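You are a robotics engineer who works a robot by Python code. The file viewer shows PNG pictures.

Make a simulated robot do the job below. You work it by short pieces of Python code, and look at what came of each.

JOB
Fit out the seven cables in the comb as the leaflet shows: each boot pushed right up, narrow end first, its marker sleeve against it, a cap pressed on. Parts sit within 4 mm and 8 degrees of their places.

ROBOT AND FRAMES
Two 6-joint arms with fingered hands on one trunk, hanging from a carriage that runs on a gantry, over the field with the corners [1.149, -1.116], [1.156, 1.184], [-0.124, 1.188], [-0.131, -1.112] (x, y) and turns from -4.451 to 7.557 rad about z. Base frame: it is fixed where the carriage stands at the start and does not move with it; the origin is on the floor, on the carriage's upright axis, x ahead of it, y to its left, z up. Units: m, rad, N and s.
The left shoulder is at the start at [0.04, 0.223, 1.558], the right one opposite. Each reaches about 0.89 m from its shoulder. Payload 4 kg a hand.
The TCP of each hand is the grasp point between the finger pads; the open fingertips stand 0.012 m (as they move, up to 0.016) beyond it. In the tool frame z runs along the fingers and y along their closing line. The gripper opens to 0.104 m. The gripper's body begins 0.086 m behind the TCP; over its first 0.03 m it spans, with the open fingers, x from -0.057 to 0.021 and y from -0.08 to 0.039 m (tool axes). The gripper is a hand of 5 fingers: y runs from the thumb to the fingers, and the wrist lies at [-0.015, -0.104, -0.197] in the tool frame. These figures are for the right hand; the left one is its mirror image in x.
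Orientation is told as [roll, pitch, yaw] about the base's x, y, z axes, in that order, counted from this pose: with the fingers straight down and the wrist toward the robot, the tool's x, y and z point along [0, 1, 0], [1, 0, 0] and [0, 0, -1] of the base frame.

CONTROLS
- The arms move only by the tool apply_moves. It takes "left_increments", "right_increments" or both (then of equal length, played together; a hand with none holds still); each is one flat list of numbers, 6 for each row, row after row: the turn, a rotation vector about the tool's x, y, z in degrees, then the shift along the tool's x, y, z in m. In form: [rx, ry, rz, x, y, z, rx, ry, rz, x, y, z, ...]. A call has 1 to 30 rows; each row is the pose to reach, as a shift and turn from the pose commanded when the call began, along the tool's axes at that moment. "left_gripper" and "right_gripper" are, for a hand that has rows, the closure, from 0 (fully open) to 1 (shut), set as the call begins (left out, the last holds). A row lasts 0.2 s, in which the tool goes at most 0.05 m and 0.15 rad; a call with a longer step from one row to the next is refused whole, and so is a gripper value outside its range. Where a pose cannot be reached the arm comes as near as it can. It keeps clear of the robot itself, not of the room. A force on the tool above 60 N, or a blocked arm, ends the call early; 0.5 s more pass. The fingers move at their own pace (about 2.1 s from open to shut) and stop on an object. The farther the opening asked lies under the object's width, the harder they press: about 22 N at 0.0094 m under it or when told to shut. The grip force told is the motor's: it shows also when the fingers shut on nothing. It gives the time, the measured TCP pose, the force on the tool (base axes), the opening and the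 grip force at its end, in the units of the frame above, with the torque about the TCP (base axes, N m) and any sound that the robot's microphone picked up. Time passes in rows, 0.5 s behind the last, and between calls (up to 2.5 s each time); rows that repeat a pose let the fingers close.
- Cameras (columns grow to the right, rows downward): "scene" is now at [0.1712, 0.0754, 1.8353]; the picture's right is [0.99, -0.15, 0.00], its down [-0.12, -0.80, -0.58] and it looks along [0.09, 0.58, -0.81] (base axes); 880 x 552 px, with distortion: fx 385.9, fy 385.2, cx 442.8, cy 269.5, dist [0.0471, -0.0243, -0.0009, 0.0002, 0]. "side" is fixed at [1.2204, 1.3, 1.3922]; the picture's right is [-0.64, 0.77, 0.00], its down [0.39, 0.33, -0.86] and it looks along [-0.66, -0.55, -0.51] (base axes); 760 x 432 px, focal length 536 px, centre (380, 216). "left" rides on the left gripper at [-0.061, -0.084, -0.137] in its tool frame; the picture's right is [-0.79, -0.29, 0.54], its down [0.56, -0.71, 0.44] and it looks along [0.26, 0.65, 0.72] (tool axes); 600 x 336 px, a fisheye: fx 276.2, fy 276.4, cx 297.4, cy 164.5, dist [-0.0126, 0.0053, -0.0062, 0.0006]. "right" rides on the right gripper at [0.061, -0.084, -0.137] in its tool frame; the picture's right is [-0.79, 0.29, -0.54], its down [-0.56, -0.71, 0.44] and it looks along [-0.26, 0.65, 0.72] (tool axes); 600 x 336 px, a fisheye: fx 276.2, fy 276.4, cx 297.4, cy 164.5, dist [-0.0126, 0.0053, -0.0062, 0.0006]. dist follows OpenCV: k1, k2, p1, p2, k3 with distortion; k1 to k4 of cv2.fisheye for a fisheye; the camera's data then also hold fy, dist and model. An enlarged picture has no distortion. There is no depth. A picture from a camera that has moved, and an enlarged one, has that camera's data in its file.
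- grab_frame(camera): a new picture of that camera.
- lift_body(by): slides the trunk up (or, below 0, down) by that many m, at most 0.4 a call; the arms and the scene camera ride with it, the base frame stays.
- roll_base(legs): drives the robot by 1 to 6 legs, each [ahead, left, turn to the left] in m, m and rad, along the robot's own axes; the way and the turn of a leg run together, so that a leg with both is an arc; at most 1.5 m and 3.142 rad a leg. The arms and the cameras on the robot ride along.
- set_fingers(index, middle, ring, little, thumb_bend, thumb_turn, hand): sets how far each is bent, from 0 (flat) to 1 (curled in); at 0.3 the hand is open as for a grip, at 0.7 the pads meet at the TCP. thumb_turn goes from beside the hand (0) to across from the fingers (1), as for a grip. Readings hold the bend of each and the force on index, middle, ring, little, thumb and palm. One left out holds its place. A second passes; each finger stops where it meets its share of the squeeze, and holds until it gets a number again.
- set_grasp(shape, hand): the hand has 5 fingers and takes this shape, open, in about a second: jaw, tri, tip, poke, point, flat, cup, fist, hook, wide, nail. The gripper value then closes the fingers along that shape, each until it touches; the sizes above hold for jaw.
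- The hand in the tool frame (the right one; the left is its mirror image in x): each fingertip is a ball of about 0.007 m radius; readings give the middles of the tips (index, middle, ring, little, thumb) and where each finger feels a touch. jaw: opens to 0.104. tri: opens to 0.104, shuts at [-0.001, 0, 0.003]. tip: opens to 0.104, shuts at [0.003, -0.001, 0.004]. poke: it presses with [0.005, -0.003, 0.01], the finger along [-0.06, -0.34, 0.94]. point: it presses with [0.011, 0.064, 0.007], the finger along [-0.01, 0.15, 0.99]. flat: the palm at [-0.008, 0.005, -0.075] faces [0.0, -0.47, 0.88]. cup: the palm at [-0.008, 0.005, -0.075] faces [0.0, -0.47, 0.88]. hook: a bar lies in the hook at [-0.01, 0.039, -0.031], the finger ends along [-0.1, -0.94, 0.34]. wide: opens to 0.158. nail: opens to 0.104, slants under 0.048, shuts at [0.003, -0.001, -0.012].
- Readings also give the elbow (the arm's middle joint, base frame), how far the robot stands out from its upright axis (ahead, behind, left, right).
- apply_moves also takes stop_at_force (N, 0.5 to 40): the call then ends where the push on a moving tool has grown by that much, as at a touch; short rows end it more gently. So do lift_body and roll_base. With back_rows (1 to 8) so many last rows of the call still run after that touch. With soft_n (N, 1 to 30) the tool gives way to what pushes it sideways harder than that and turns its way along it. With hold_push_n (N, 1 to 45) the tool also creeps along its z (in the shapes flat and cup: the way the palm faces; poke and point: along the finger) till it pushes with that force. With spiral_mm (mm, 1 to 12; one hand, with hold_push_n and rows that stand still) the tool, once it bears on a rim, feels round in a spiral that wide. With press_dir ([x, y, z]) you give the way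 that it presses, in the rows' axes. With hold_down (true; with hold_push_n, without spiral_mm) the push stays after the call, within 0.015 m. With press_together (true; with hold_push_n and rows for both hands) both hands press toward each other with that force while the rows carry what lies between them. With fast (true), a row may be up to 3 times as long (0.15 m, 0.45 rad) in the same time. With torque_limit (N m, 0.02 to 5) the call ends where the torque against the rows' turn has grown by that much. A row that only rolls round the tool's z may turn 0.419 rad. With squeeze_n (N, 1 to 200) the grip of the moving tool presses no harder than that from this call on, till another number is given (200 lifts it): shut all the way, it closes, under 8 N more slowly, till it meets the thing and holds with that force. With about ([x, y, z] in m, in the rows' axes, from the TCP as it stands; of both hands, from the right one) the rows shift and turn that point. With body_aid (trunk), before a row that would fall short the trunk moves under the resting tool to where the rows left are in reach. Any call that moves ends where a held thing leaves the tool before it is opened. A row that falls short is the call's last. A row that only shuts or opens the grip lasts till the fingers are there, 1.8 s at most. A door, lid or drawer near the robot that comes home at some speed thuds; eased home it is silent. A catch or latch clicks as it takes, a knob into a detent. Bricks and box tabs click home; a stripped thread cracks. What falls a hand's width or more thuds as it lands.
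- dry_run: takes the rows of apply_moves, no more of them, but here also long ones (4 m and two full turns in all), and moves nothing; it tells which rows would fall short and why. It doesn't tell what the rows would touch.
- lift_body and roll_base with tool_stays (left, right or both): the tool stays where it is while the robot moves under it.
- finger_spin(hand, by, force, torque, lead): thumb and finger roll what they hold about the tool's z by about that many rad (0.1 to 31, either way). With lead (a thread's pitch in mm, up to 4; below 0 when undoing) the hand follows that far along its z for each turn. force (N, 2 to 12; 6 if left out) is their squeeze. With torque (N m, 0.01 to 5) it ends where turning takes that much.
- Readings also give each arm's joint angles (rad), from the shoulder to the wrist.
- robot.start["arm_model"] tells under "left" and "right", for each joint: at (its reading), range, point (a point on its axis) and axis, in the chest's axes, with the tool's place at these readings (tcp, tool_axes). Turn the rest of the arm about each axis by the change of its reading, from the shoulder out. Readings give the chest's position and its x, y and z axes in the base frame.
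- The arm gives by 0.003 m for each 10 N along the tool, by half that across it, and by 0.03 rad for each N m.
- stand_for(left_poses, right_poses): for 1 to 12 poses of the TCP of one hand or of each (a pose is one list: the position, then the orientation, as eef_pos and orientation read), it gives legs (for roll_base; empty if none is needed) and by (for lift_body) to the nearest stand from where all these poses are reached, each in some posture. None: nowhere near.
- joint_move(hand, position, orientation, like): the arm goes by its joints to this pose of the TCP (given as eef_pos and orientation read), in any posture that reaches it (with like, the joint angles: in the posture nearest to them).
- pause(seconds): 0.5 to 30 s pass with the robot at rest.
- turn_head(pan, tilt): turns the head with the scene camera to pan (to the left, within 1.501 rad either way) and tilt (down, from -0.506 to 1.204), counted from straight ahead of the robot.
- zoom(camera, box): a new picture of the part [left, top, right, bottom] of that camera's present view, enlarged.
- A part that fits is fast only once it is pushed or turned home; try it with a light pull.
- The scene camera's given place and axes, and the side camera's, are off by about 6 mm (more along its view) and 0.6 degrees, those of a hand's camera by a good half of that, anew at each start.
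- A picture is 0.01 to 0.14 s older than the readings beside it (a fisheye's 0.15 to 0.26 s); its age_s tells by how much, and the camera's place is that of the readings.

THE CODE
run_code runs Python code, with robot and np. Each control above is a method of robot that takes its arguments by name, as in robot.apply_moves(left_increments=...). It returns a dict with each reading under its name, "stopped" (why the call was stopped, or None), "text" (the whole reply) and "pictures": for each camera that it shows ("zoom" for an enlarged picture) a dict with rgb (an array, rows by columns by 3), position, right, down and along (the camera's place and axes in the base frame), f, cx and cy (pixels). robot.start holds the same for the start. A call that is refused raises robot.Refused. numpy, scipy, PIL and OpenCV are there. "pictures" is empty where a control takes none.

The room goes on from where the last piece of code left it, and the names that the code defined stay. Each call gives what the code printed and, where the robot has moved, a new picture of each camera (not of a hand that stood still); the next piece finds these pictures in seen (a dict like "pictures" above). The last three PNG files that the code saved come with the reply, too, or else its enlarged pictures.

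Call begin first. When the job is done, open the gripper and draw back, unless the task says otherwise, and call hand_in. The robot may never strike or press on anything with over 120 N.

Request:
begin()

```text
The code runs in /workdir/runs/start0.
time_s: 0.0
left_eef_pos: [0.2791, 0.3904, 1.0915]
left_orientation: [0.001, 0.0, 0.001]
left_ft_force: [-0.5, 0.3, -0.7]
left_moment: [0.02, 0.0, 0.01]
left_gripper_width: 0.1036
left_grip_force: 0.1
left_shape: jaw
left_bend: [0.3, 0.3, 0.3, 0.3, 0.3, 0.98]
left_finger forces: [0.1, 0.0, 0.0, 0.1, 0.1, 0.1]
left_fingertips: [[-0.0106, 0.057, 0.0035], [0.0094, 0.059, 0.0033], [0.031, 0.0589, -0.0001], [0.0556, 0.0542, -0.0181], [0.0003, -0.0592, 0.0017]]
left_joint angles: [-0.899, 0.908, 0.0, 2.225, 0.033, -0.672, 0.881]
left_elbow: [-0.1072, 0.4936, 1.4028]
right_eef_pos: [0.6199, 0.0542, 0.9801]
right_orientation: [0.0, -0.001, 0.0]
right_ft_force: [0.6, -0.5, -0.4]
right_moment: [0.01, 0.0, -0.04]
right_gripper_width: 0.1037
right_grip_force: 0.0
right_shape: jaw
right_bend: [0.3, 0.3, 0.3, 0.3, 0.3, 0.98]
right_finger forces: [0.0, 0.1, 0.1, 0.1, 0.0, 0.1]
right_fingertips: [[0.0112, 0.0586, 0.0032], [-0.0101, 0.0585, 0.0043], [-0.0313, 0.0584, -0.0001], [-0.0551, 0.055, -0.0181], [0.0005, -0.0588, 0.0015]]
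right_joint angles: [0.84, -0.333, 0.0, 0.234, 2.468, 0.541, -2.475]
right_elbow: [0.302, -0.1105, 1.3641]
trunk travel left (down, up): [-0.731, 0.069]
robot x, y, heading: [-0.0002, 0.0007, 0.002]
stands out: [0.696, 0.184, 0.576, 0.294]
chest position: [0.0002, -0.001, 1.5584]
chest axes: [[1.0, 0.0, 0.0], [0.0, 1.0, 0.0], [0.0, 0.0, 1.0]]
head pan, tilt: [1.424, 0.948]
at 0 s; pictures: scene, right, left, side
```

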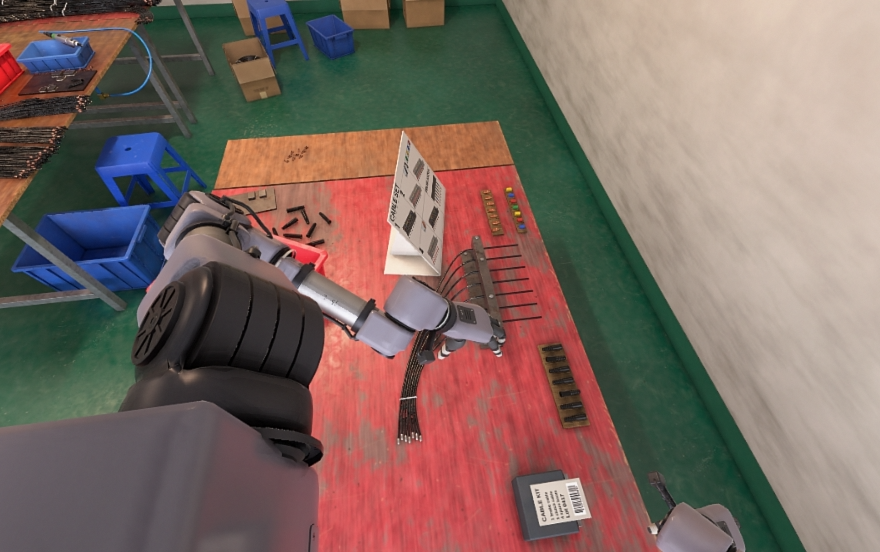

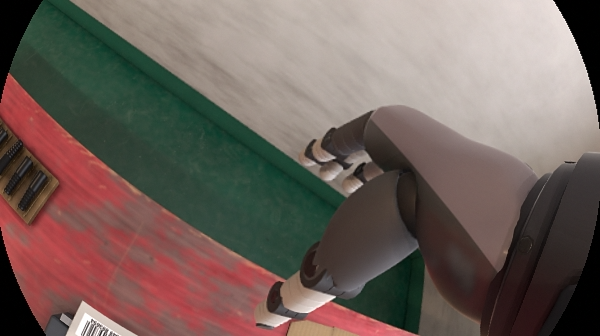

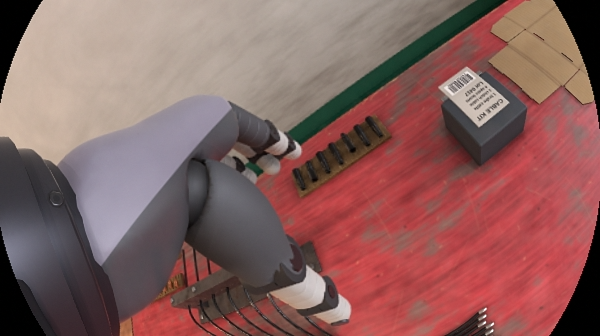

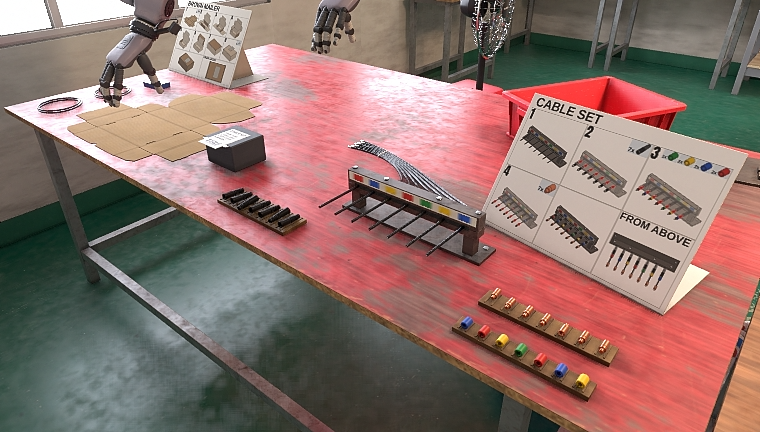

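```python
from PIL import Image
import cv2
print(robot.start.keys())
print(robot.start['arm_model'])
def save(img,name):
    Image.fromarray(img).save(name)
z=robot.zoom(camera='side',box=[480,85,760,320]); 
print(z.keys(), z['pictures']['zoom'].keys(), z['pictures']['zoom']['rgb'].shape)
save(z['pictures']['zoom']['rgb'],'a.png')
z=robot.zoom(camera='side',box=[310,140,510,280]); save(z['pictures']['zoom']['rgb'],'b.png')
z=robot.zoom(camera='side',box=[440,270,640,410]); save(z['pictures']['zoom']['rgb'],'c.png')
```

```text
dict_keys(['stopped', 'text', 'time_s', 'left_eef_pos', 'left_orientation', 'left_ft_force', 'left_moment', 'left_gripper_width', 'left_grip_force', 'left_shape', 'left_bend', 'left_finger forces', 'left_fingertips', 'left_joint angles', 'left_elbow', 'right_eef_pos', 'right_orientation', 'right_ft_force', 'right_moment', 'right_gripper_width', 'right_grip_force', 'right_shape', 'right_bend', 'right_finger forces', 'right_fingertips', 'right_joint angles', 'right_elbow', 'trunk travel left (down, up)', 'robot x, y, heading', 'stands out', 'chest position', 'chest axes', 'head pan, tilt', 'pictures', 'arm_model'])
{'left': {'at': [-0.89937, 0.90775, 0.0, 2.22599, 0.03229, -0.67108, 0.88226], 'range': [[-1.15192, 2.96706], [-0.40143, 2.56563], [0.0, 0.0], [0.03491, 2.51327], [-2.86234, 2.86234], [-2.00713, 2.00713], [-3.00197, 3.00197]], 'point': [[0.04, 0.1523, 0.0], [0.04, 0.223, 0.0], [-0.0098, 0.3044, -0.0395], [-0.107, 0.4942, -0.1555], [-0.0293, 0.4656, -0.2174], [0.1745, 0.4045, -0.2697], [0.2076, 0.4045, -0.3136]], 'axis': [[0.0, -1.0, 0.0], [0.6221, 0.0, -0.783], [0.0, 0.0, 0.0], [-0.617, -0.6156, -0.4902], [-0.7869, 0.4802, 0.3875], [-0.6166, -0.6354, -0.4648], [-0.6019, 0.0, 0.7986]], 'slides': [False, False, False, False, False, False, False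], 'tcp': [0.279, 0.3895, -0.4669], 'tool_axes': [[0.0, 1.0, 0.0], [1.0, 0.0, 0.0001], [0.0001, 0.0, -1.0]]}, 'right': {'at': [0.84003, -0.33388, 0.0, 0.23422, 2.46824, 0.54158, -2.47505], 'range': [[-1.15192, 2.96706], [-0.40143, 2.56563], [0.0, 0.0], [0.03491, 2.51327], [-2.86234, 2.86234], [-2.00713, 2.00713], [-3.00197, 3.00197]], 'point': [[0.04, -0.1524, 0.0], [0.04, -0.223, 0.0], [0.1126, -0.1892, -0.0651], [0.3023, -0.1102, -0.1944], [0.3705, -0.0764, -0.2644], [0.5159, 0.0397, -0.3802], [0.549, 0.0397, -0.4241]], 'axis': [[0.0, -1.0, 0.0], [-0.6675, 0.0, -0.7446], [0.0, 0.0, 0.0], [0.244, -0.9448, -0.2187], [0.8392, 0.3188, -0.4406], [-0.4938, 0.786, -0.3719], [0.6017, 0.0002, -0.7987]], 'slides': [False, False, False, False, False, False, False], 'tcp': [0.6203, 0.0548, -0.5774], 'tool_axes': [[0.0, 1.0, 0.0002], [1.0, 0.0, -0.0001], [-0.0001, 0.0002, -1.0]]}}
dict_keys(['stopped', 'text', '1.84 times; it has an f, cx and cy of its own', 'pictures']) dict_keys(['position', 'right', 'down', 'along', 'f', 'cx', 'cy', 'age_s', 'rgb']) (432, 760, 3)
at 0 s; pictures: a.png, b.png, c.png
```

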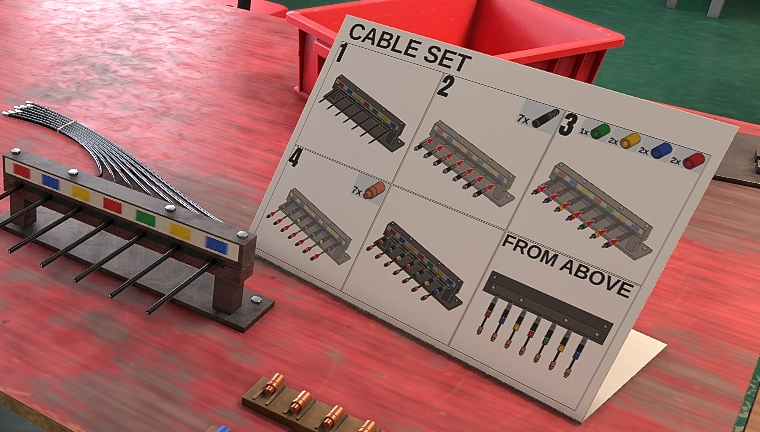

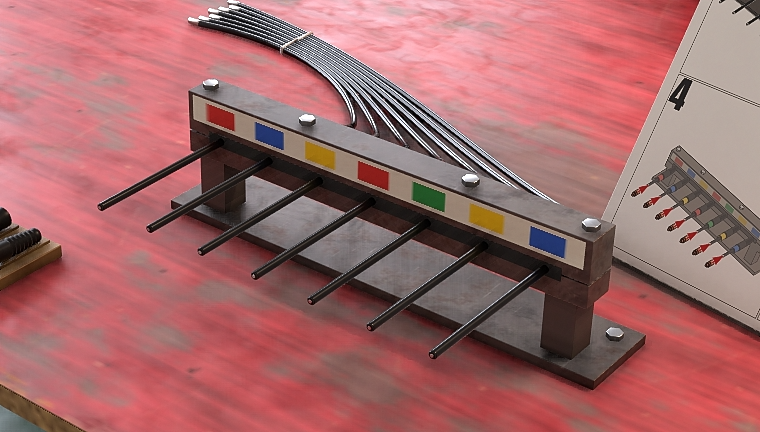

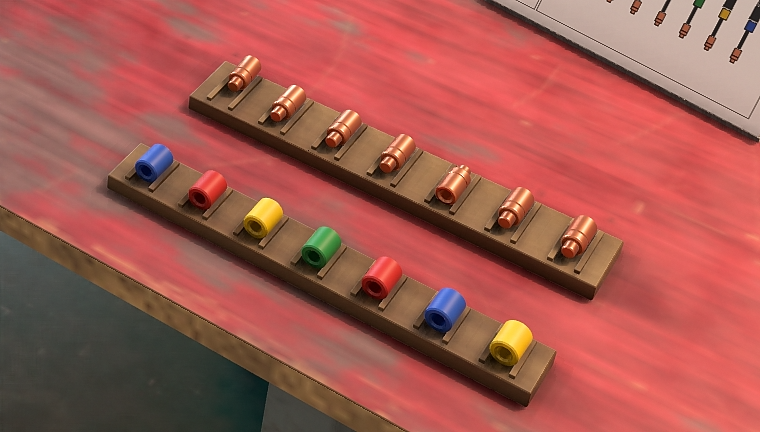

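```python
def zz(cam,box,name):
    z=robot.zoom(camera=cam,box=box); p=z['pictures']['zoom']; save(p['rgb'],name); return p
zz('side',[560,115,740,215],'a.png')
zz('side',[580,205,700,295],'b.png')
zz('side',[205,175,320,245],'c.png')
```

```text
at 0 s; pictures: a.png, b.png, c.png
```

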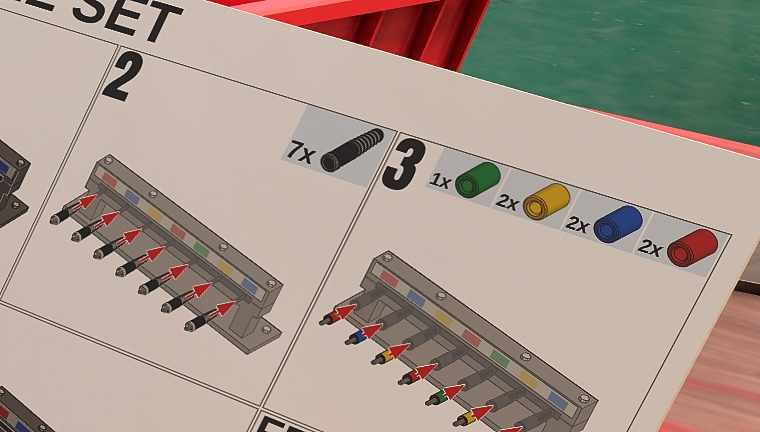

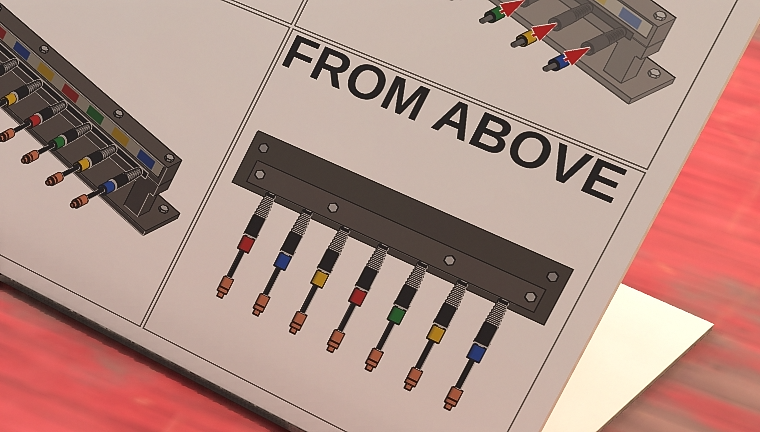

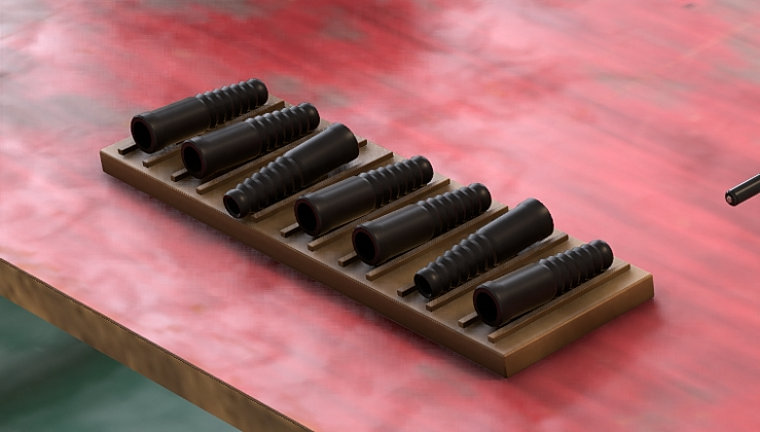

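```python
zz('side',[485,170,615,260],'a.png')
zz('scene',[440,175,560,335],'b.png')
zz('scene',[510,335,620,435],'c.png')
```

```text
at 0 s; pictures: a.png, b.png, c.png
```

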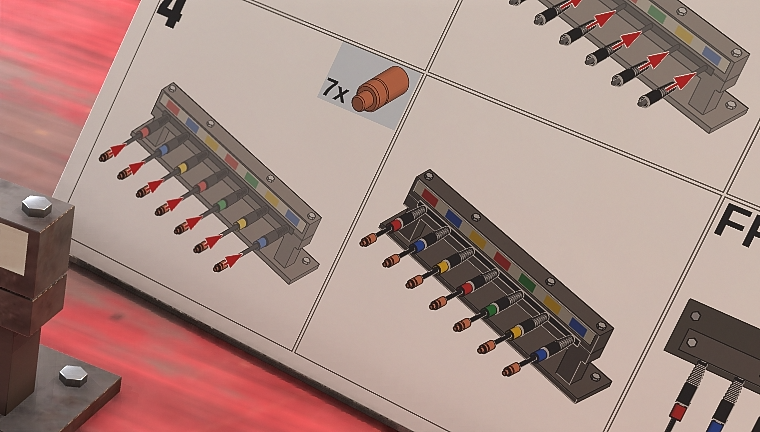

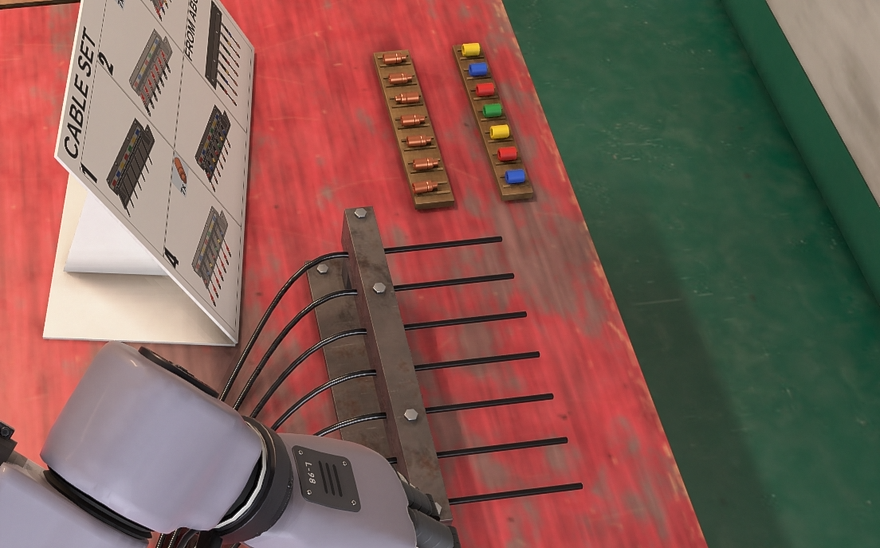

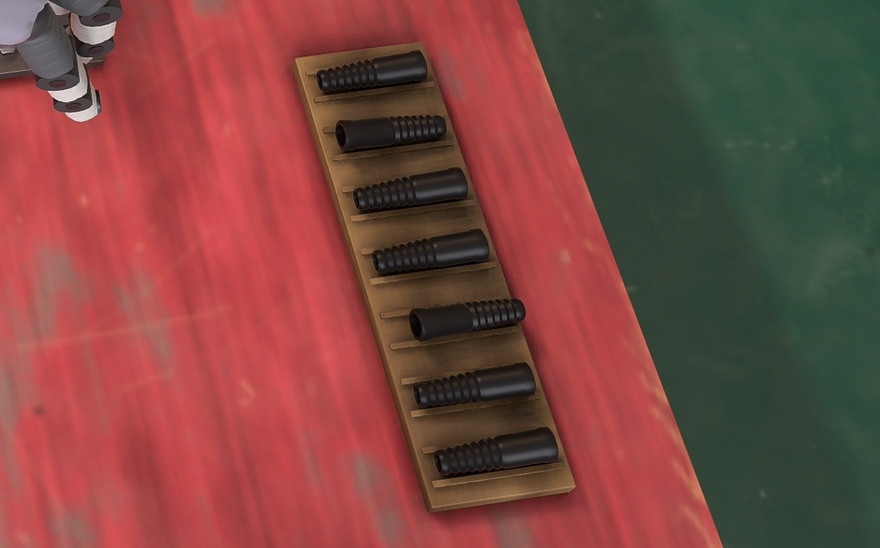

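```python
from scipy.spatial.transform import Rotation as Rot
np.set_printoptions(precision=4,suppress=True,linewidth=160)
def ray(p,u,v):
    f=p['f']; fy=p.get('fy',f)
    if p.get('dist') is not None and len(p.get('dist',[]))>0:
        K=np.array([[f,0,p['cx']],[0,fy,p['cy']],[0,0,1.]]); pt=np.array([[[u,v]]],float)
        if 'fish' in str(p.get('model','')): x,y=cv2.fisheye.undistortPoints(pt,K,np.array(p['dist'],float))[0,0]
        else: x,y=cv2.undistortPoints(pt,K,np.array(p['dist'],float))[0,0]
    else: x,y=(u-p['cx'])/f,(v-p['cy'])/fy
    d=np.array(p['right'])*x+np.array(p['down'])*y+np.array(p['along'])
    return np.array(p['position'],float),d/np.linalg.norm(d)
def proj(p,P):
    d=np.array(P,float)-np.array(p['position']); c=np.array([d@np.array(p['right']),d@np.array(p['down']),d@np.array(p['along'])])
    f=p['f']; fy=p.get('fy',f)
    if p.get('dist') is not None and len(p.get('dist',[]))>0:
        K=np.array([[f,0,p['cx']],[0,fy,p['cy']],[0,0,1.]])
        if 'fish' in str(p.get('model','')): return cv2.fisheye.projectPoints(c.reshape(1,1,3),np.zeros(3),np.zeros(3),K,np.array(p['dist'],float))[0][0,0]
        return cv2.projectPoints(c.reshape(1,3),np.zeros(3),np.zeros(3),K,np.array(p['dist'],float))[0][0,0]
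    return np.array([p['cx']+f*c[0]/c[2],p['cy']+fy*c[1]/c[2]])
def tri(*rs):
    A=np.zeros((3,3));b=np.zeros(3)
    for o,d in rs:
        M=np.eye(3)-np.outer(d,d);A+=M;b+=M@o
    P=np.linalg.solve(A,b)
    return P,[float(np.linalg.norm(np.cross(P-o,d))) for o,d in rs]
def onz(p,u,v,z):
    o,d=ray(p,u,v); return o+d*(z-o[2])/d[2]
for k,p in robot.start['pictures'].items(): print(k,{a:b for a,b in p.items() if a!='rgb'})
ps=robot.zoom(camera='side',box=[310,140,510,280])['pictures']['zoom']
pc=robot.zoom(camera='scene',box=[440,175,560,335])['pictures']['zoom']
print({a:b for a,b in pc.items() if a!='rgb'})
S=[(101,207),(150,229),(201,252),(255,276),(311,301),(370,327),(433,355)]
C=[(582,486),(567,440),(553,396),(539,354),(526,314),(513,276),(501,239)]
for s,c in zip(S,C): print(tri(ray(ps,*s),ray(pc,*c)))
print('bolts')
for s,c in [((307,119),(411,414)),((470,179),(379,287)),((591,224),(360,213)),((614,333),(322,269))]: print(tri(ray(ps,*s),ray(pc,*c)))
print('roots')
for s,c in [((220,143),(450,501)),((545,270),(386,251))]: print(tri(ray(ps,*s),ray(pc,*c)))
ps2=robot.zoom(camera='side',box=[440,270,640,410])['pictures']['zoom']
print('sleeves')
for s,c in [((154,162),(515,177)),((511,342),(470,50))]: print(tri(ray(ps2,*s),ray(pc,*c)))
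print('caps')
for s,c in [((245,72),(426,187)),((579,235),(395,59))]: print(tri(ray(ps2,*s),ray(pc,*c)))
ps3=robot.zoom(camera='side',box=[205,175,320,245])['pictures']['zoom']
pc3=robot.zoom(camera='scene',box=[510,335,620,435])['pictures']['zoom']
print('boot tray')
for s,c in [((505,357),(423,42)),((653,272),(295,58)),((101,150),(575,487))]: print(tri(ray(ps3,*s),ray(pc3,*c)))
```

```text
scene {'position': array([0.1712, 0.0754, 1.8353]), 'right': array([ 0.9892, -0.1465,  0.    ]), 'down': array([-0.1189, -0.8032, -0.5838]), 'along': array([ 0.0855,  0.5775, -0.8119]), 'f': 385.9, 'cx': 442.8, 'cy': 269.5, 'fy': 385.2, 'dist': array([ 0.0471, -0.0243, -0.0009,  0.0002,  0.    ]), 'model': 'radial', 'age_s': 0.115}
right {'position': array([0.5357, 0.1161, 1.1179]), 'right': array([ 0.2887, -0.7891,  0.5421]), 'down': array([-0.7056, -0.5581, -0.4367]), 'along': array([ 0.6471, -0.2564, -0.7179]), 'f': 276.2, 'cx': 297.4, 'cy': 164.5, 'fy': 276.4, 'dist': array([-0.0126,  0.0053, -0.0062,  0.0006]), 'model': 'fisheye', 'age_s': 0.201}
left {'position': array([0.1935, 0.3281, 1.2278]), 'right': array([-0.2896, -0.7892, -0.5415]), 'down': array([-0.7057,  0.5583, -0.4363]), 'along': array([ 0.6467,  0.2558, -0.7186]), 'f': 276.2, 'cx': 297.4, 'cy': 164.5, 'fy': 276.4, 'dist': array([-0.0126,  0.0053, -0.0062,  0.0006]), 'model': 'fisheye', 'age_s': 0.201}
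side {'position': array([1.2204, 1.3   , 1.3922]), 'right': array([-0.636 ,  0.7717,  0.    ]), 'down': array([ 0.3946,  0.3253, -0.8593]), 'along': array([-0.6631, -0.5466, -0.5114]), 'f': 536.1, 'cx': 380.0, 'cy': 216.0, 'age_s': 0.128}
{'position': array([0.1712, 0.0754, 1.8353]), 'right': array([ 0.9892, -0.1465,  0.    ]), 'down': array([-0.1189, -0.8032, -0.5838]), 'along': array([ 0.0855,  0.5775, -0.8119]), 'f': 1323.3, 'cx': 244.6, 'cy': 323.5, 'age_s': 0.115}
(array([0.5408, 0.5769, 0.8287]), [0.0021011370287561493, 0.0021011370287560725])
(array([0.5411, 0.6233, 0.8287]), [0.0019830986769530986, 0.001983098676953254])
(array([0.5416, 0.6695, 0.8289]), [0.0018546602737931424, 0.001854660273793212])
(array([0.5416, 0.7159, 0.8289]), [0.0017643935640950512, 0.0017643935640950994])
(array([0.5419, 0.7619, 0.8291]), [0.0016546314264510515, 0.0016546314264513098])
(array([0.5416, 0.8076, 0.8291]), [0.0015796873212248178, 0.001579687321224556])
(array([0.5418, 0.8542, 0.8291]), [0.001264172844827228, 0.0012641728448270942])
bolts
(array([0.4027, 0.6472, 0.8654]), [0.002698522748493781, 0.0026985227484937215])
(array([0.4031, 0.7856, 0.8658]), [0.0024288781730292643, 0.002428878173029477])
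(array([0.4031, 0.8766, 0.8652]), [0.0018692771550697243, 0.0018692771550698865])
(array([0.3727, 0.8868, 0.7708]), [0.0021163358357094313, 0.0021163358357093615])
roots
(array([0.4231, 0.5793, 0.8312]), [0.0003558463249890054, 0.00035584632498899323])
(array([0.4249, 0.856 , 0.8319]), [0.0012271286393375897, 0.0012271286393376866])
sleeves
(array([0.5981, 0.9775, 0.7755]), [0.0006169033791947634, 0.0006169033791946877])
(array([0.5984, 1.1768, 0.7755]), [0.00025028718075474193, 0.0002502871807546395])
caps
(array([0.4997, 0.9777, 0.7765]), [0.00041459426429470836, 0.00041459426429480545])
(array([0.5085, 1.1758, 0.7762]), [0.0011423522886723882, 0.0011423522886726343])
boot tray
(array([0.5968, 0.516 , 0.7668]), [0.0024271917834880878, 0.0024271917834881155])
(array([0.5248, 0.5161, 0.7683]), [0.0027820498073337675, 0.002782049807333754])
(array([0.5953, 0.2814, 0.7662]), [0.0033905551881801095, 0.003390555188179932])
at 0 s; pictures: 013_zoom.png, 014_zoom.png, 015_zoom.png
```

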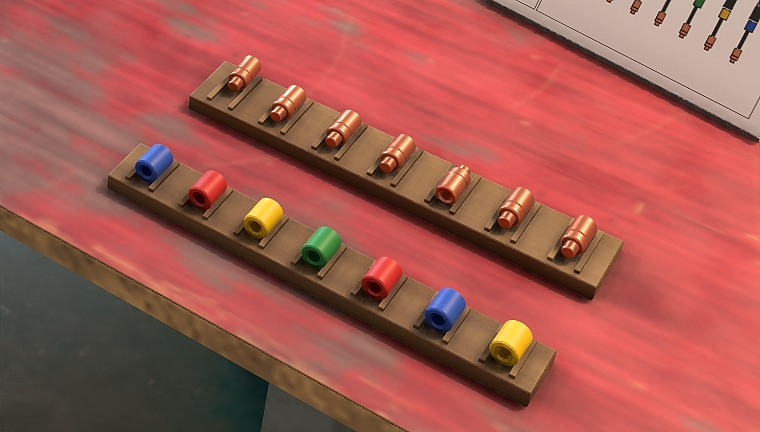

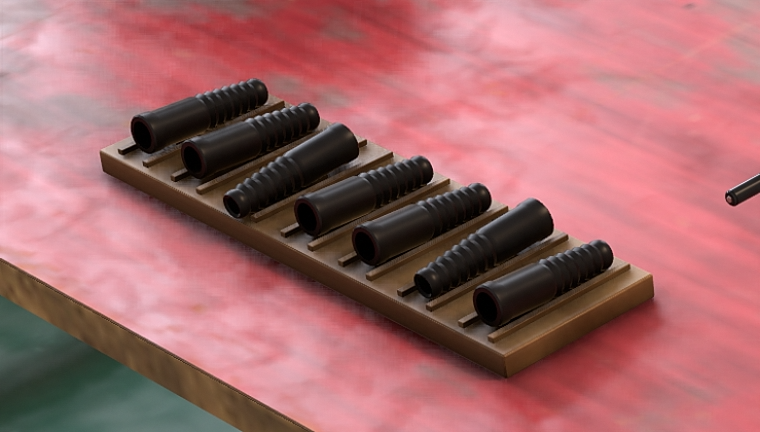

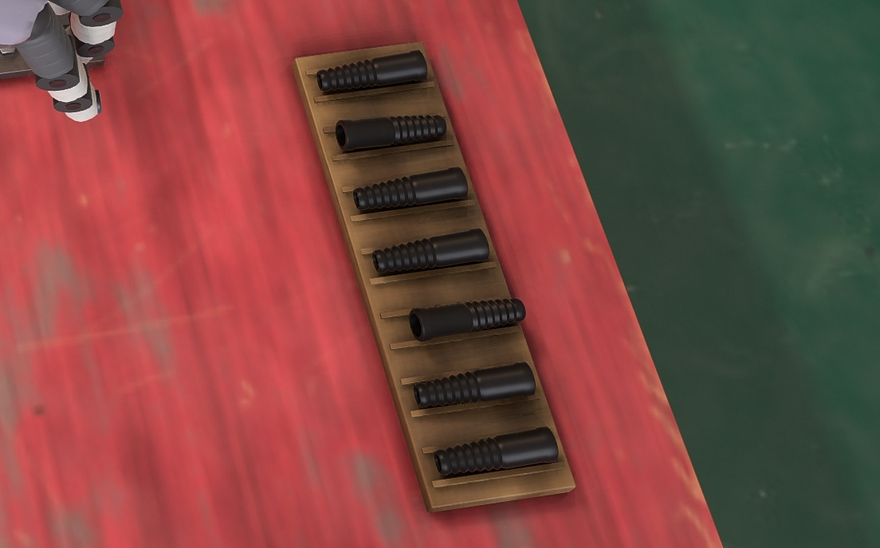

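```python
import time,datetime
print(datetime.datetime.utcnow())
for sh in ['tri','tip','nail']:
    r=robot.set_grasp(shape=sh,hand='right')
    print(sh, r['right_fingertips'], r['right_bend'])
    for g in [0.6,0.75,0.85]:
        r=robot.apply_moves(right_increments=[0]*6*3,right_gripper=g)
        print(g,r['right_gripper_width'],np.array(r['right_fingertips']).tolist(), r['right_bend'])
    save(r['pictures']['right']['rgb'],sh+'.png')
print(r['text'])
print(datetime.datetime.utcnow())
```

```text
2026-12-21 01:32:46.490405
tri [[0.0112, 0.0586, 0.0032], [-0.0101, 0.0585, 0.0043], [-0.0261, -0.0067, -0.0494], [-0.042, -0.0113, -0.0545], [0.0005, -0.0588, 0.0015]] [0.3, 0.3, 0.92, 0.92, 0.3, 0.98]
0.6 0.0416 [[0.0085, 0.0271, 0.0047], [-0.0095, 0.0276, 0.0022], [-0.0267, -0.0065, -0.055], [-0.0421, -0.0105, -0.062], [-0.0004, -0.0278, 0.0025]] [0.54, 0.54, 0.95, 0.96, 0.55, 1.0]
0.75 0.0272 [[0.007, 0.0202, 0.0033], [-0.0104, 0.0202, 0.004], [-0.0267, -0.0065, -0.055], [-0.0421, -0.0105, -0.062], [0.0003, -0.0207, 0.0032]] [0.6, 0.6, 0.95, 0.96, 0.59, 1.0]
0.85 0.0156 [[0.0073, 0.0151, 0.004], [-0.01, 0.0146, 0.004], [-0.0258, -0.0069, -0.0558], [-0.0421, -0.0105, -0.062], [0.0005, -0.0171, 0.0032]] [0.64, 0.64, 0.95, 0.96, 0.64, 1.0]
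Traceback (most recent call last):
  File "code5", line 9, in <module>
    save(r['pictures']['right']['rgb'],sh+'.png')
         ~~~~~~~~~~~~~^^^^^^^^^
KeyError: 'right'
at 6 s; pictures: scene, right, side
```

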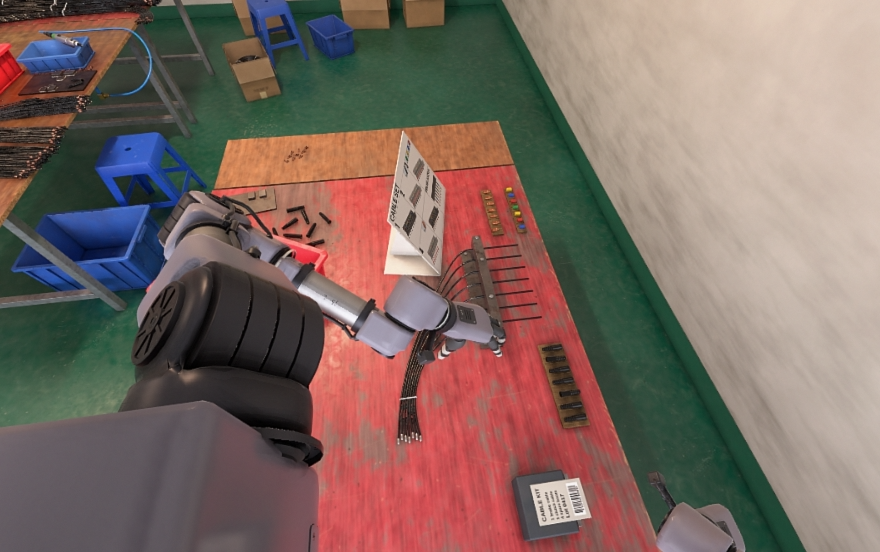

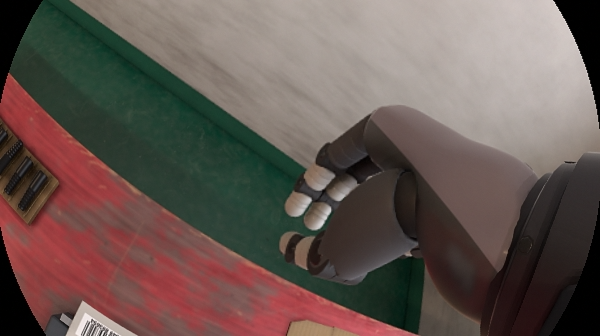

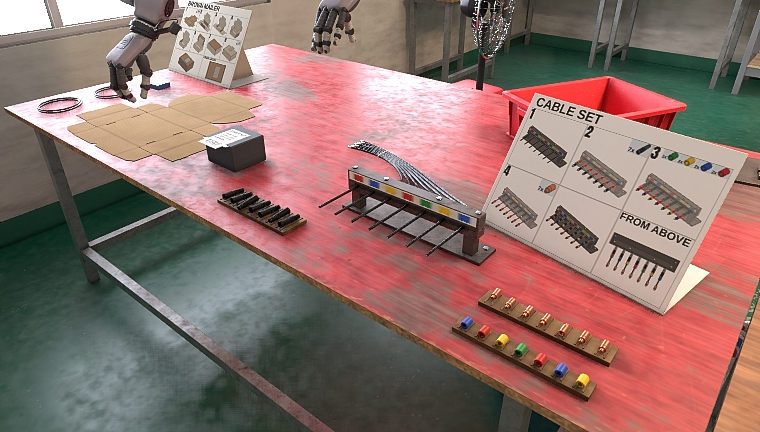

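```python
for sh in ['tip','nail']:
    r=robot.set_grasp(shape=sh,hand='right')
    print(sh, r['right_fingertips'], r['right_bend'])
    for g in [0.6,0.75,0.85]:
        r=robot.apply_moves(right_increments=[0]*6*3,right_gripper=g)
        print(g,r['right_gripper_width'],np.array(r['right_fingertips']).tolist(), r['right_bend'])
    zz('right',[230,120,420,300],sh+'.png')
print(r['text'])
r=robot.turn_head(pan=0,tilt=0.8)
save(robot.grab_frame(camera='scene')['pictures']['scene']['rgb'],'a.png')
```

```text
tip [[0.0117, 0.0562, 0.004], [-0.0099, -0.0042, -0.0427], [-0.0258, -0.0069, -0.0558], [-0.0421, -0.0105, -0.062], [0.0002, -0.0581, 0.0027]] [0.32, 0.9, 0.95, 0.96, 0.33, 0.98]
0.6 0.041 [[0.0078, 0.0266, 0.0039], [-0.0095, -0.0035, -0.0471], [-0.0261, -0.0069, -0.0551], [-0.0419, -0.0103, -0.0617], [0.0011, -0.029, 0.0027]] [0.55, 0.93, 0.95, 0.96, 0.54, 1.0]
0.75 0.0249 [[0.0076, 0.0186, 0.0047], [-0.0095, -0.0035, -0.0471], [-0.0261, -0.0069, -0.0551], [-0.0415, -0.0092, -0.0624], [0.0006, -0.0201, 0.0031]] [0.6, 0.93, 0.95, 0.96, 0.61, 1.0]
0.85 0.0146 [[0.0071, 0.0141, 0.0037], [-0.0095, -0.0035, -0.0471], [-0.0261, -0.0069, -0.0551], [-0.0415, -0.0092, -0.0624], [0.0, -0.016, 0.003]] [0.65, 0.93, 0.95, 0.96, 0.64, 1.0]
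nail [[0.0108, 0.0573, 0.0027], [-0.0095, -0.0035, -0.0471], [-0.0261, -0.0069, -0.0551], [-0.0415, -0.0092, -0.0624], [-0.0001, -0.0587, 0.0016]] [0.31, 0.93, 0.95, 0.96, 0.31, 0.98]
0.6 0.0404 [[0.0076, 0.027, -0.0123], [-0.0095, -0.0035, -0.0471], [-0.0261, -0.0069, -0.0551], [-0.0415, -0.0092, -0.0624], [0.0009, -0.0289, -0.013]] [0.64, 0.93, 0.95, 0.96, 0.41, 1.0]
0.75 0.0261 [[0.0079, 0.0196, -0.0118], [-0.0095, -0.0035, -0.0471], [-0.0261, -0.0069, -0.0551], [-0.0415, -0.0092, -0.0624], [0.0013, -0.0213, -0.0129]] [0.71, 0.93, 0.95, 0.96, 0.5, 1.0]
0.85 0.0153 [[0.0067, 0.0141, -0.0122], [-0.0095, -0.0035, -0.0471], [-0.0261, -0.0069, -0.0551], [-0.0415, -0.0092, -0.0624], [0.001, -0.0161, -0.0133]] [0.73, 0.93, 0.95, 0.96, 0.5, 1.0]
time_s: 17.8
left_eef_pos: [0.2791, 0.3904, 1.0915]
left_orientation: [0.001, 0.0, 0.001]
left_ft_force: [-1.4, -0.2, 0.9]
left_mean force: [-0.3, -0.21, 0.19]
left_moment: [-0.02, -0.01, -0.01]
left_gripper_width: 0.1036
left_grip_force: 0.1
left_shape: jaw
left_bend: [0.3, 0.3, 0.3, 0.3, 0.3, 0.98]
left_finger forces: [0.0, 0.0, 0.0, 0.0, 0.0, 0.1]
left_fingertips: [[-0.0106, 0.057, 0.0035], [0.0094, 0.059, 0.0033], [0.031, 0.0589, -0.0001], [0.0556, 0.0542, -0.0181], [0.0003, -0.0592, 0.0017]]
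left_joint angles: [-0.899, 0.908, 0.0, 2.225, 0.031, -0.672, 0.881]
left_elbow: [-0.1072, 0.4936, 1.4028]
right_eef_pos: [0.6199, 0.0542, 0.9801]
right_orientation: [0.0, -0.001, 0.0]
right_ft_force: [-0.6, 1.0, 0.0]
right_mean force: [0.33, -0.28, 0.08]
right_moment: [0.01, -0.02, 0.0]
right_gripper_width: 0.0153
right_grip_force: 0.1
right_shape: nail
right_bend: [0.73, 0.93, 0.95, 0.96, 0.5, 1.0]
right_finger forces: [0.0, 0.0, 0.0, 0.0, 0.1, 0.0]
right_fingertips: [[0.0067, 0.0141, -0.0122], [-0.0095, -0.0035, -0.0471], [-0.0261, -0.0069, -0.0551], [-0.0415, -0.0092, -0.0624], [0.001, -0.0161, -0.0133]]
right_joint angles: [0.84, -0.333, 0.0, 0.234, 2.468, 0.541, -2.475]
right_elbow: [0.302, -0.1105, 1.3641]
right joints allow a turn about the tool's z of: [0.0, -0.175]
trunk travel left (down, up): [-0.731, 0.069]
robot x, y, heading: [-0.0002, 0.0007, 0.002]
stands out: [0.677, 0.184, 0.576, 0.294]
chest position: [0.0002, -0.001, 1.5584]
chest axes: [[1.0, 0.0, 0.0], [0.0, 1.0, 0.0], [0.0, 0.0, 1.0]]
head pan, tilt: [1.424, 0.948]
at 20 s; pictures: scene, side, tip.png, nail.png, a.png
```

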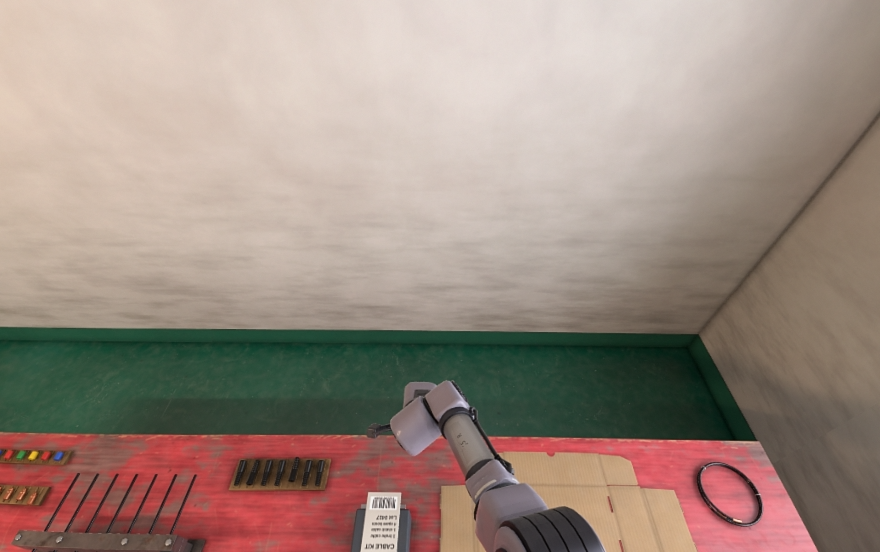

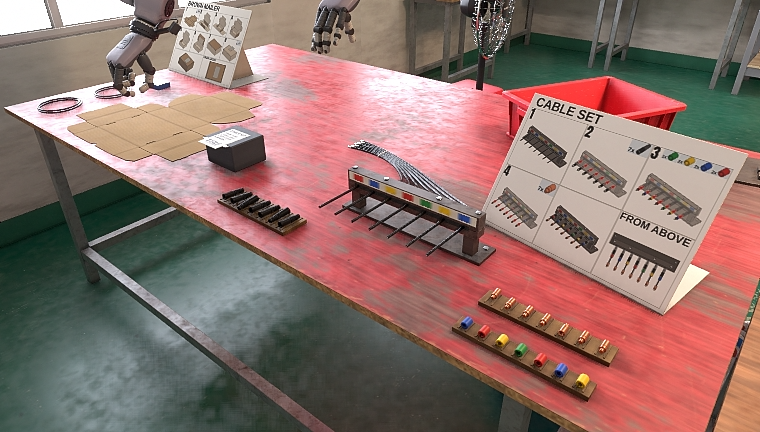

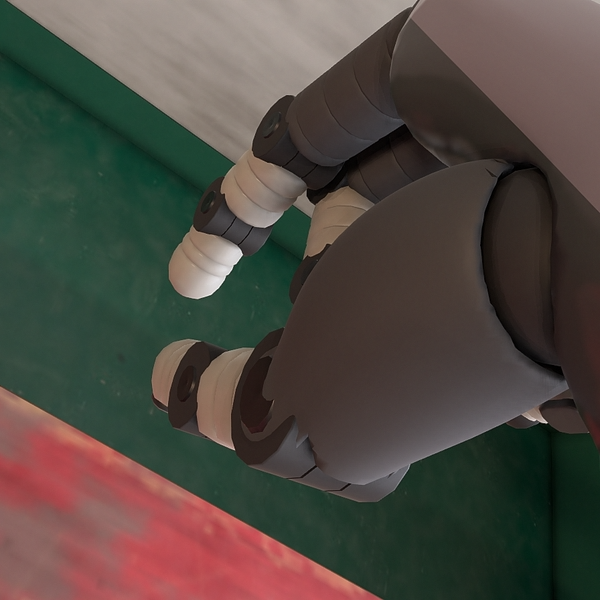

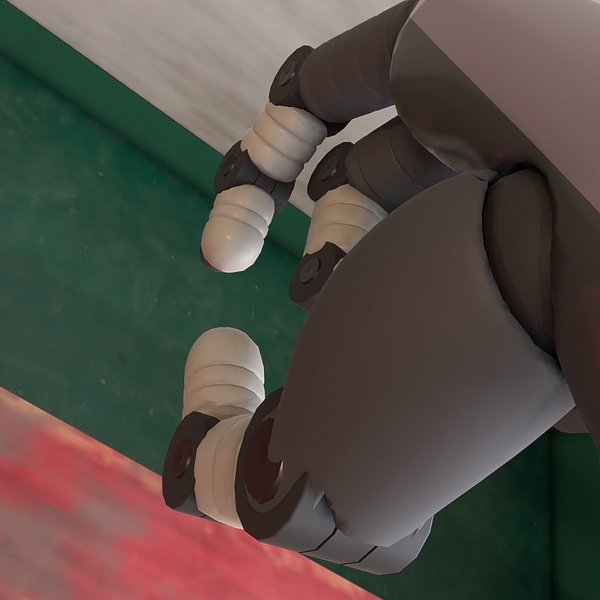

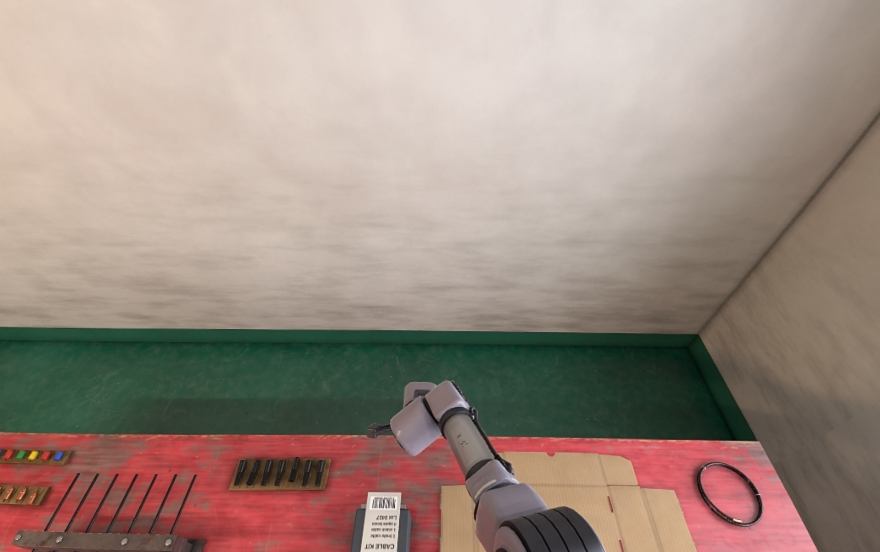

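```python
P0=robot.start['pictures']
print('chain stand base',onz(P0['side'],481,86,0.77))
print('leaflet top',tri(ray(P0['side'],535,94),ray(P0['scene'],388,222)),tri(ray(P0['side'],748,153),ray(P0['scene'],403,131)))
print('leaflet bottom',tri(ray(P0['side'],664,314),ray(P0['scene'],445,190)))
print('box',onz(P0['scene'],548,505,0.83))
R0=np.array([[0,1,0],[1,0,0],[0,0,-1.]])
def ori2R(o): return Rot.from_euler('xyz',o).as_matrix()@R0
def R2ori(R): return Rot.from_matrix(R@R0.T).as_euler('xyz')
AM=robot.start['arm_model']
def fk(hand,q):
    m=AM[hand]; R=np.eye(3); t=np.zeros(3); pts=[]
    for i in range(7):
        p=np.array(m['point'][i]); a=np.array(m['axis'][i]); pts.append(R@p+t)
        if np.linalg.norm(a)<.5: continue
        Ri=Rot.from_rotvec(a/np.linalg.norm(a)*(q[i]-m['at'][i])).as_matrix()
        t=t+R@(p-Ri@p); R=R@Ri
    return R@np.array(m['tcp'])+t, R@np.array(m['tool_axes']).T, pts
from scipy.optimize import least_squares
def ik(hand,p,R,q0):
    m=AM[hand]; idx=[0,1,3,4,5,6]; rg=np.array(m['range'])[idx]
    def f(x):
        q=np.zeros(7);q[idx]=x; pp,RR,_=fk(hand,q)
        return np.r_[pp-p,0.2*Rot.from_matrix(RR@R.T).as_rotvec()]
    s=least_squares(f,np.clip(np.array(q0)[idx],rg[:,0]+1e-3,rg[:,1]-1e-3),bounds=(rg[:,0],rg[:,1]))
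    q=np.zeros(7);q[idx]=s.x
    return q,np.linalg.norm(s.fun)
def allik(hand,p,R,n=12):
    rng=np.random.default_rng(0); rg=np.array(AM[hand]['range']); out=[]
    for i in range(n):
        q,e=ik(hand,p,R,rg[:,0]+rng.random(7)*(rg[:,1]-rg[:,0]))
        if e<1e-3 and not any(np.abs(q-o).max()<.05 for o in out): out.append(q)
    return out
for p in [(0.45,-0.22,-0.55),(0.3,-0.22,-0.55),(0.55,-0.22,-0.5),(0.45,-0.1,-0.55),(0.45,-0.35,-0.55),(0.45,-0.22,-0.45)]:
    print(p)
    for yaw in [0,np.pi]:
        for q in allik('right',np.array(p),ori2R([0,0,yaw])): print('  ',round(yaw,1),q,fk('right',q)[2][3])
```

```text
chain stand base [-0.5836  0.3142  0.77  ]
leaflet top (array([0.1279, 0.8374, 1.0248]), [0.0012081953464601234, 0.0012081953464600985]) (array([0.2066, 1.2511, 1.0289]), [0.0003371016642859676, 0.0003371016642858003])
leaflet bottom (array([0.3498, 1.2258, 0.7641]), [0.0010039114457356174, 0.0010039114457357826])
box [0.4126 0.1221 0.83  ]
(0.45, -0.22, -0.55)
   0 [-0.098  -0.1561  0.      1.7341 -0.1374 -0.9885 -0.0302] [ 0.0369 -0.1695 -0.3412]
(0.3, -0.22, -0.55)
   0 [-0.5311 -0.225   0.      2.0693 -0.1108 -0.8865 -0.138 ] [-0.1037 -0.1462 -0.3046]
(0.55, -0.22, -0.5)
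   0 [ 0.1962 -0.1332  0.      1.5547 -0.1342 -1.1051  0.0025] [ 0.1362 -0.1773 -0.3286]
(0.45, -0.1, -0.55)
   3.1 [ 0.6444 -0.3321  0.      0.6555 -0.0977 -1.9584 -2.8586] [ 0.2596 -0.1108 -0.2418]
(0.45, -0.35, -0.55)
   0 [-0.1094  0.2447  0.      1.7177  0.2173 -0.9585  0.0434] [ 0.0337 -0.3063 -0.3352]
(0.45, -0.22, -0.45)
   0 [-0.0499 -0.2114  0.      2.0149 -0.1673 -1.3115 -0.0933] [ 0.0535 -0.1508 -0.3375]
at 20 s; pictures: none, as the robot has not moved
```

```python
ST={'r':r}
def upd(r):
    if 'right_eef_pos' in r: ST['r']=r
    return r
def pose(hand='right'):
    r=ST['r']; return np.array(r[hand+'_eef_pos'],float), ori2R(r[hand+'_orientation'])
def mkrows(p,R=None,hand='right',step=0.03,astep=0.12,hold=1,n=None):
    p0,Rc=pose(hand)
    if R is None: R=Rc
    d=Rc.T@(np.array(p,float)-p0); w=Rot.from_matrix(Rc.T@R).as_rotvec()
    if n is None: n=max(1,int(np.ceil(np.linalg.norm(d)/step)),int(np.ceil(np.linalg.norm(w)/astep)))
    rows=[np.r_[np.degrees(w)*i/n,d*i/n] for i in range(1,n+1)]
    rows+= [rows[-1]]*hold
    return rows
def brief(r,hand='right'):
    print('t',r['time_s'],'p',r[hand+'_eef_pos'],'o',r[hand+'_orientation'],'F',r.get(hand+'_mean force',r[hand+'_ft_force']),'w',r[hand+'_gripper_width'],'g',r[hand+'_grip_force'],'ff',r[hand+'_finger forces'],'stop',r['stopped'])
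    for k in r:
        if 'sound' in k or 'heard' in k: print(k,r[k])
def goto(p,R=None,hand='right',step=0.03,astep=0.12,hold=1,grip=None,n=None,quiet=False,**kw):
    rows=mkrows(p,R,hand,step,astep,hold,n)
    assert len(rows)<=30,len(rows)
    kw[hand+'_increments']=np.array(rows).ravel().tolist()
    if grip is not None: kw[hand+'_gripper']=grip
    r=upd(robot.apply_moves(**kw))
    if not quiet: brief(r,hand)
    return r
def dry(p,R=None,hand='right'):
    rows=mkrows(p,R,hand,0.04,0.14,0)[:30]
    r=robot.dry_run(**{hand+'_increments':np.array(rows).ravel().tolist()}); print(r['text'])
r=upd(robot.pause(seconds=0.5))
dry([0.40,0.36,1.33],ori2R([0,-0.5,0]),'left')
dry([0.45,-0.28,1.15],ori2R([0,0,0]),'right')
print(allik('left',np.array([0.40,0.36,1.33-1.558]),ori2R([0,-0.5,0])))
```

```text
left hand would fall short: row 1, 2, 3, 4, 5, 6, 7 (row 1: the arm can't take that pose from this posture; short by 0.006 m and 0.017 rad; the last pose is in reach with the trunk moved by -0.35 m; with body_aid the robot looks for a place from which the rows are in reach)
left fingertips at the last pose, as now bent (base frame): [[0.452, 0.348, 1.355], [0.454, 0.369, 1.355], [0.452, 0.39, 1.358], [0.44, 0.414, 1.372], [0.349, 0.359, 1.3]]
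right hand would fall short: row 1, 2, 3, 4, 5, 6, 7, 8, 9, 10, 11 (row 1: the arm would meet the robot's body; short by 0.031 m and 0.0 rad; another posture of the arm reaches the last pose; with body_aid the robot looks for a place from which the rows are in reach)
right fingertips at the last pose, as now bent (base frame): [[0.465, -0.272, 1.163], [0.447, -0.289, 1.198], [0.444, -0.305, 1.206], [0.441, -0.321, 1.213], [0.435, -0.278, 1.164]]
[]
at 20 s; pictures: scene, side
```

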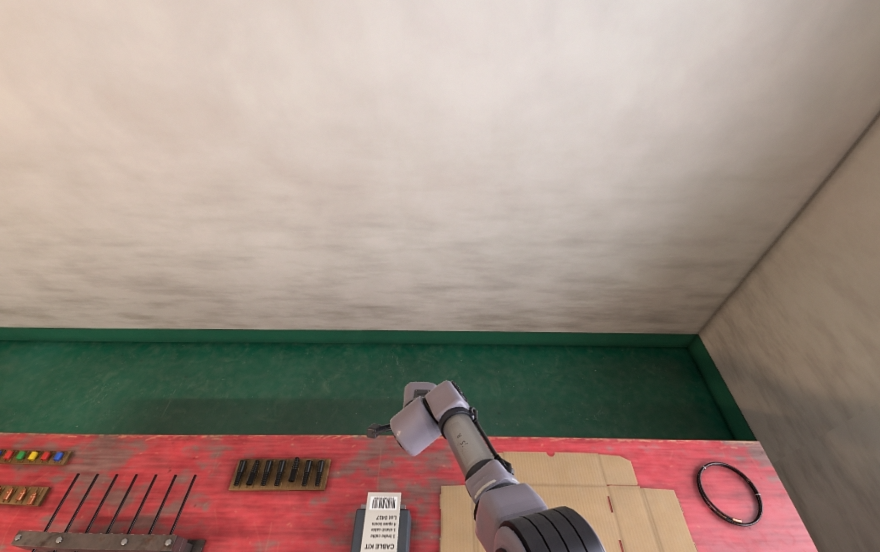

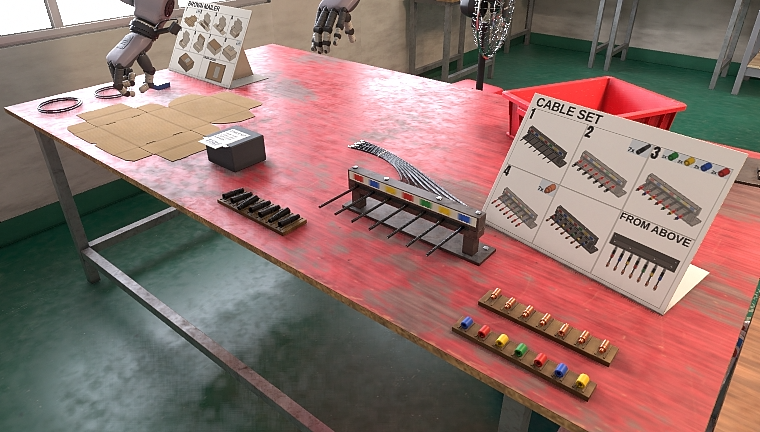

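```python
for p,o in [([0.55,0.36,1.30],[0,-0.7,0]),([0.5,0.36,1.25],[0,-0.5,0])]:
    s=allik('left',np.array(p)-[0,0,1.558],ori2R(o)); print(p,[(q,fk('left',q)[2][3]) for q in s])
s=allik('right',np.array([0.45,-0.30,1.10-1.558]),ori2R([0,0,0])); print(s)
r=upd(robot.joint_move(hand='right',position=[0.45,-0.30,1.10],orientation=[0,0,0],like=s[0].tolist())); print(r['text'])
```

```text
[0.55, 0.36, 1.3] [(array([-0.0433,  1.0309,  0.    ,  2.0496, -2.8599,  0.5915, -2.3538]), array([ 0.0626,  0.5182, -0.178 ])), (array([-0.0507,  0.4771,  0.    ,  2.1347,  0.1206, -0.7226,  0.3802]), array([ 0.0548,  0.381 , -0.3068]))]
[0.5, 0.36, 1.25] [(array([-0.17  ,  1.1302,  0.    ,  2.0962, -2.7659,  0.6712, -2.3238]), array([ 0.045 ,  0.5343, -0.1498])), (array([-0.1794,  0.5412,  0.    ,  2.2099,  0.1663, -0.8575,  0.4184]), array([ 0.0172,  0.4003, -0.2956])), (array([-1.0124,  2.0525,  0.    ,  2.0376, -0.6829, -0.892 ,  2.6037]), array([0.1913, 0.528 , 0.0587]))]
[array([-0.0741,  0.5895,  0.    ,  1.8899, -2.6604,  1.1263, -2.9471]), array([-0.0792,  0.1242,  0.    ,  2.0111,  0.0969, -1.2835,  0.0552])]
time_s: 26.8
left_eef_pos: [0.2791, 0.3906, 1.0915]
left_orientation: [0.001, 0.0, 0.001]
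left_ft_force: [0.8, 0.2, -0.5]
left_moment: [0.0, -0.01, 0.02]
left_gripper_width: 0.1036
left_grip_force: 0.1
left_shape: jaw
left_bend: [0.3, 0.3, 0.3, 0.3, 0.3, 0.98]
left_finger forces: [0.0, 0.1, 0.0, 0.1, 0.1, 0.0]
left_fingertips: [[-0.0106, 0.057, 0.0035], [0.0094, 0.059, 0.0033], [0.031, 0.0589, -0.0001], [0.0556, 0.0542, -0.0181], [0.0003, -0.0592, 0.0017]]
left_joint angles: [-0.897, 0.902, 0.0, 2.225, 0.035, -0.672, 0.874]
left_elbow: [-0.1062, 0.4902, 1.4025]
right_eef_pos: [0.4493, -0.2996, 1.0997]
right_orientation: [-0.003, 0.002, 0.004]
right_ft_force: [-0.3, 0.0, 0.4]
right_moment: [0.0, -0.02, -0.01]
right_gripper_width: 0.0153
right_grip_force: 0.0
right_shape: nail
right_bend: [0.73, 0.93, 0.95, 0.96, 0.5, 1.0]
right_finger forces: [0.0, 0.0, 0.0, 0.1, 0.0, 0.0]
right_fingertips: [[0.0067, 0.0141, -0.0122], [-0.0095, -0.0035, -0.0471], [-0.0261, -0.0069, -0.0551], [-0.0415, -0.0092, -0.0624], [0.001, -0.0161, -0.0133]]
right_joint angles: [-0.075, 0.586, 0.0, 1.887, -2.662, 1.124, -2.955]
right_elbow: [0.0486, -0.4118, 1.2673]
trunk travel left (down, up): [-0.731, 0.069]
robot x, y, heading: [-0.0002, 0.0007, 0.002]
stands out: [0.507, 0.185, 0.575, 0.485]
chest position: [0.0002, -0.0009, 1.5589]
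chest axes: [[1.0, 0.0, 0.0], [0.0, 1.0, 0.0001], [0.0, -0.0001, 1.0]]
head pan, tilt: [0.0, 0.798]
at 27 s; pictures: scene, right, side
```

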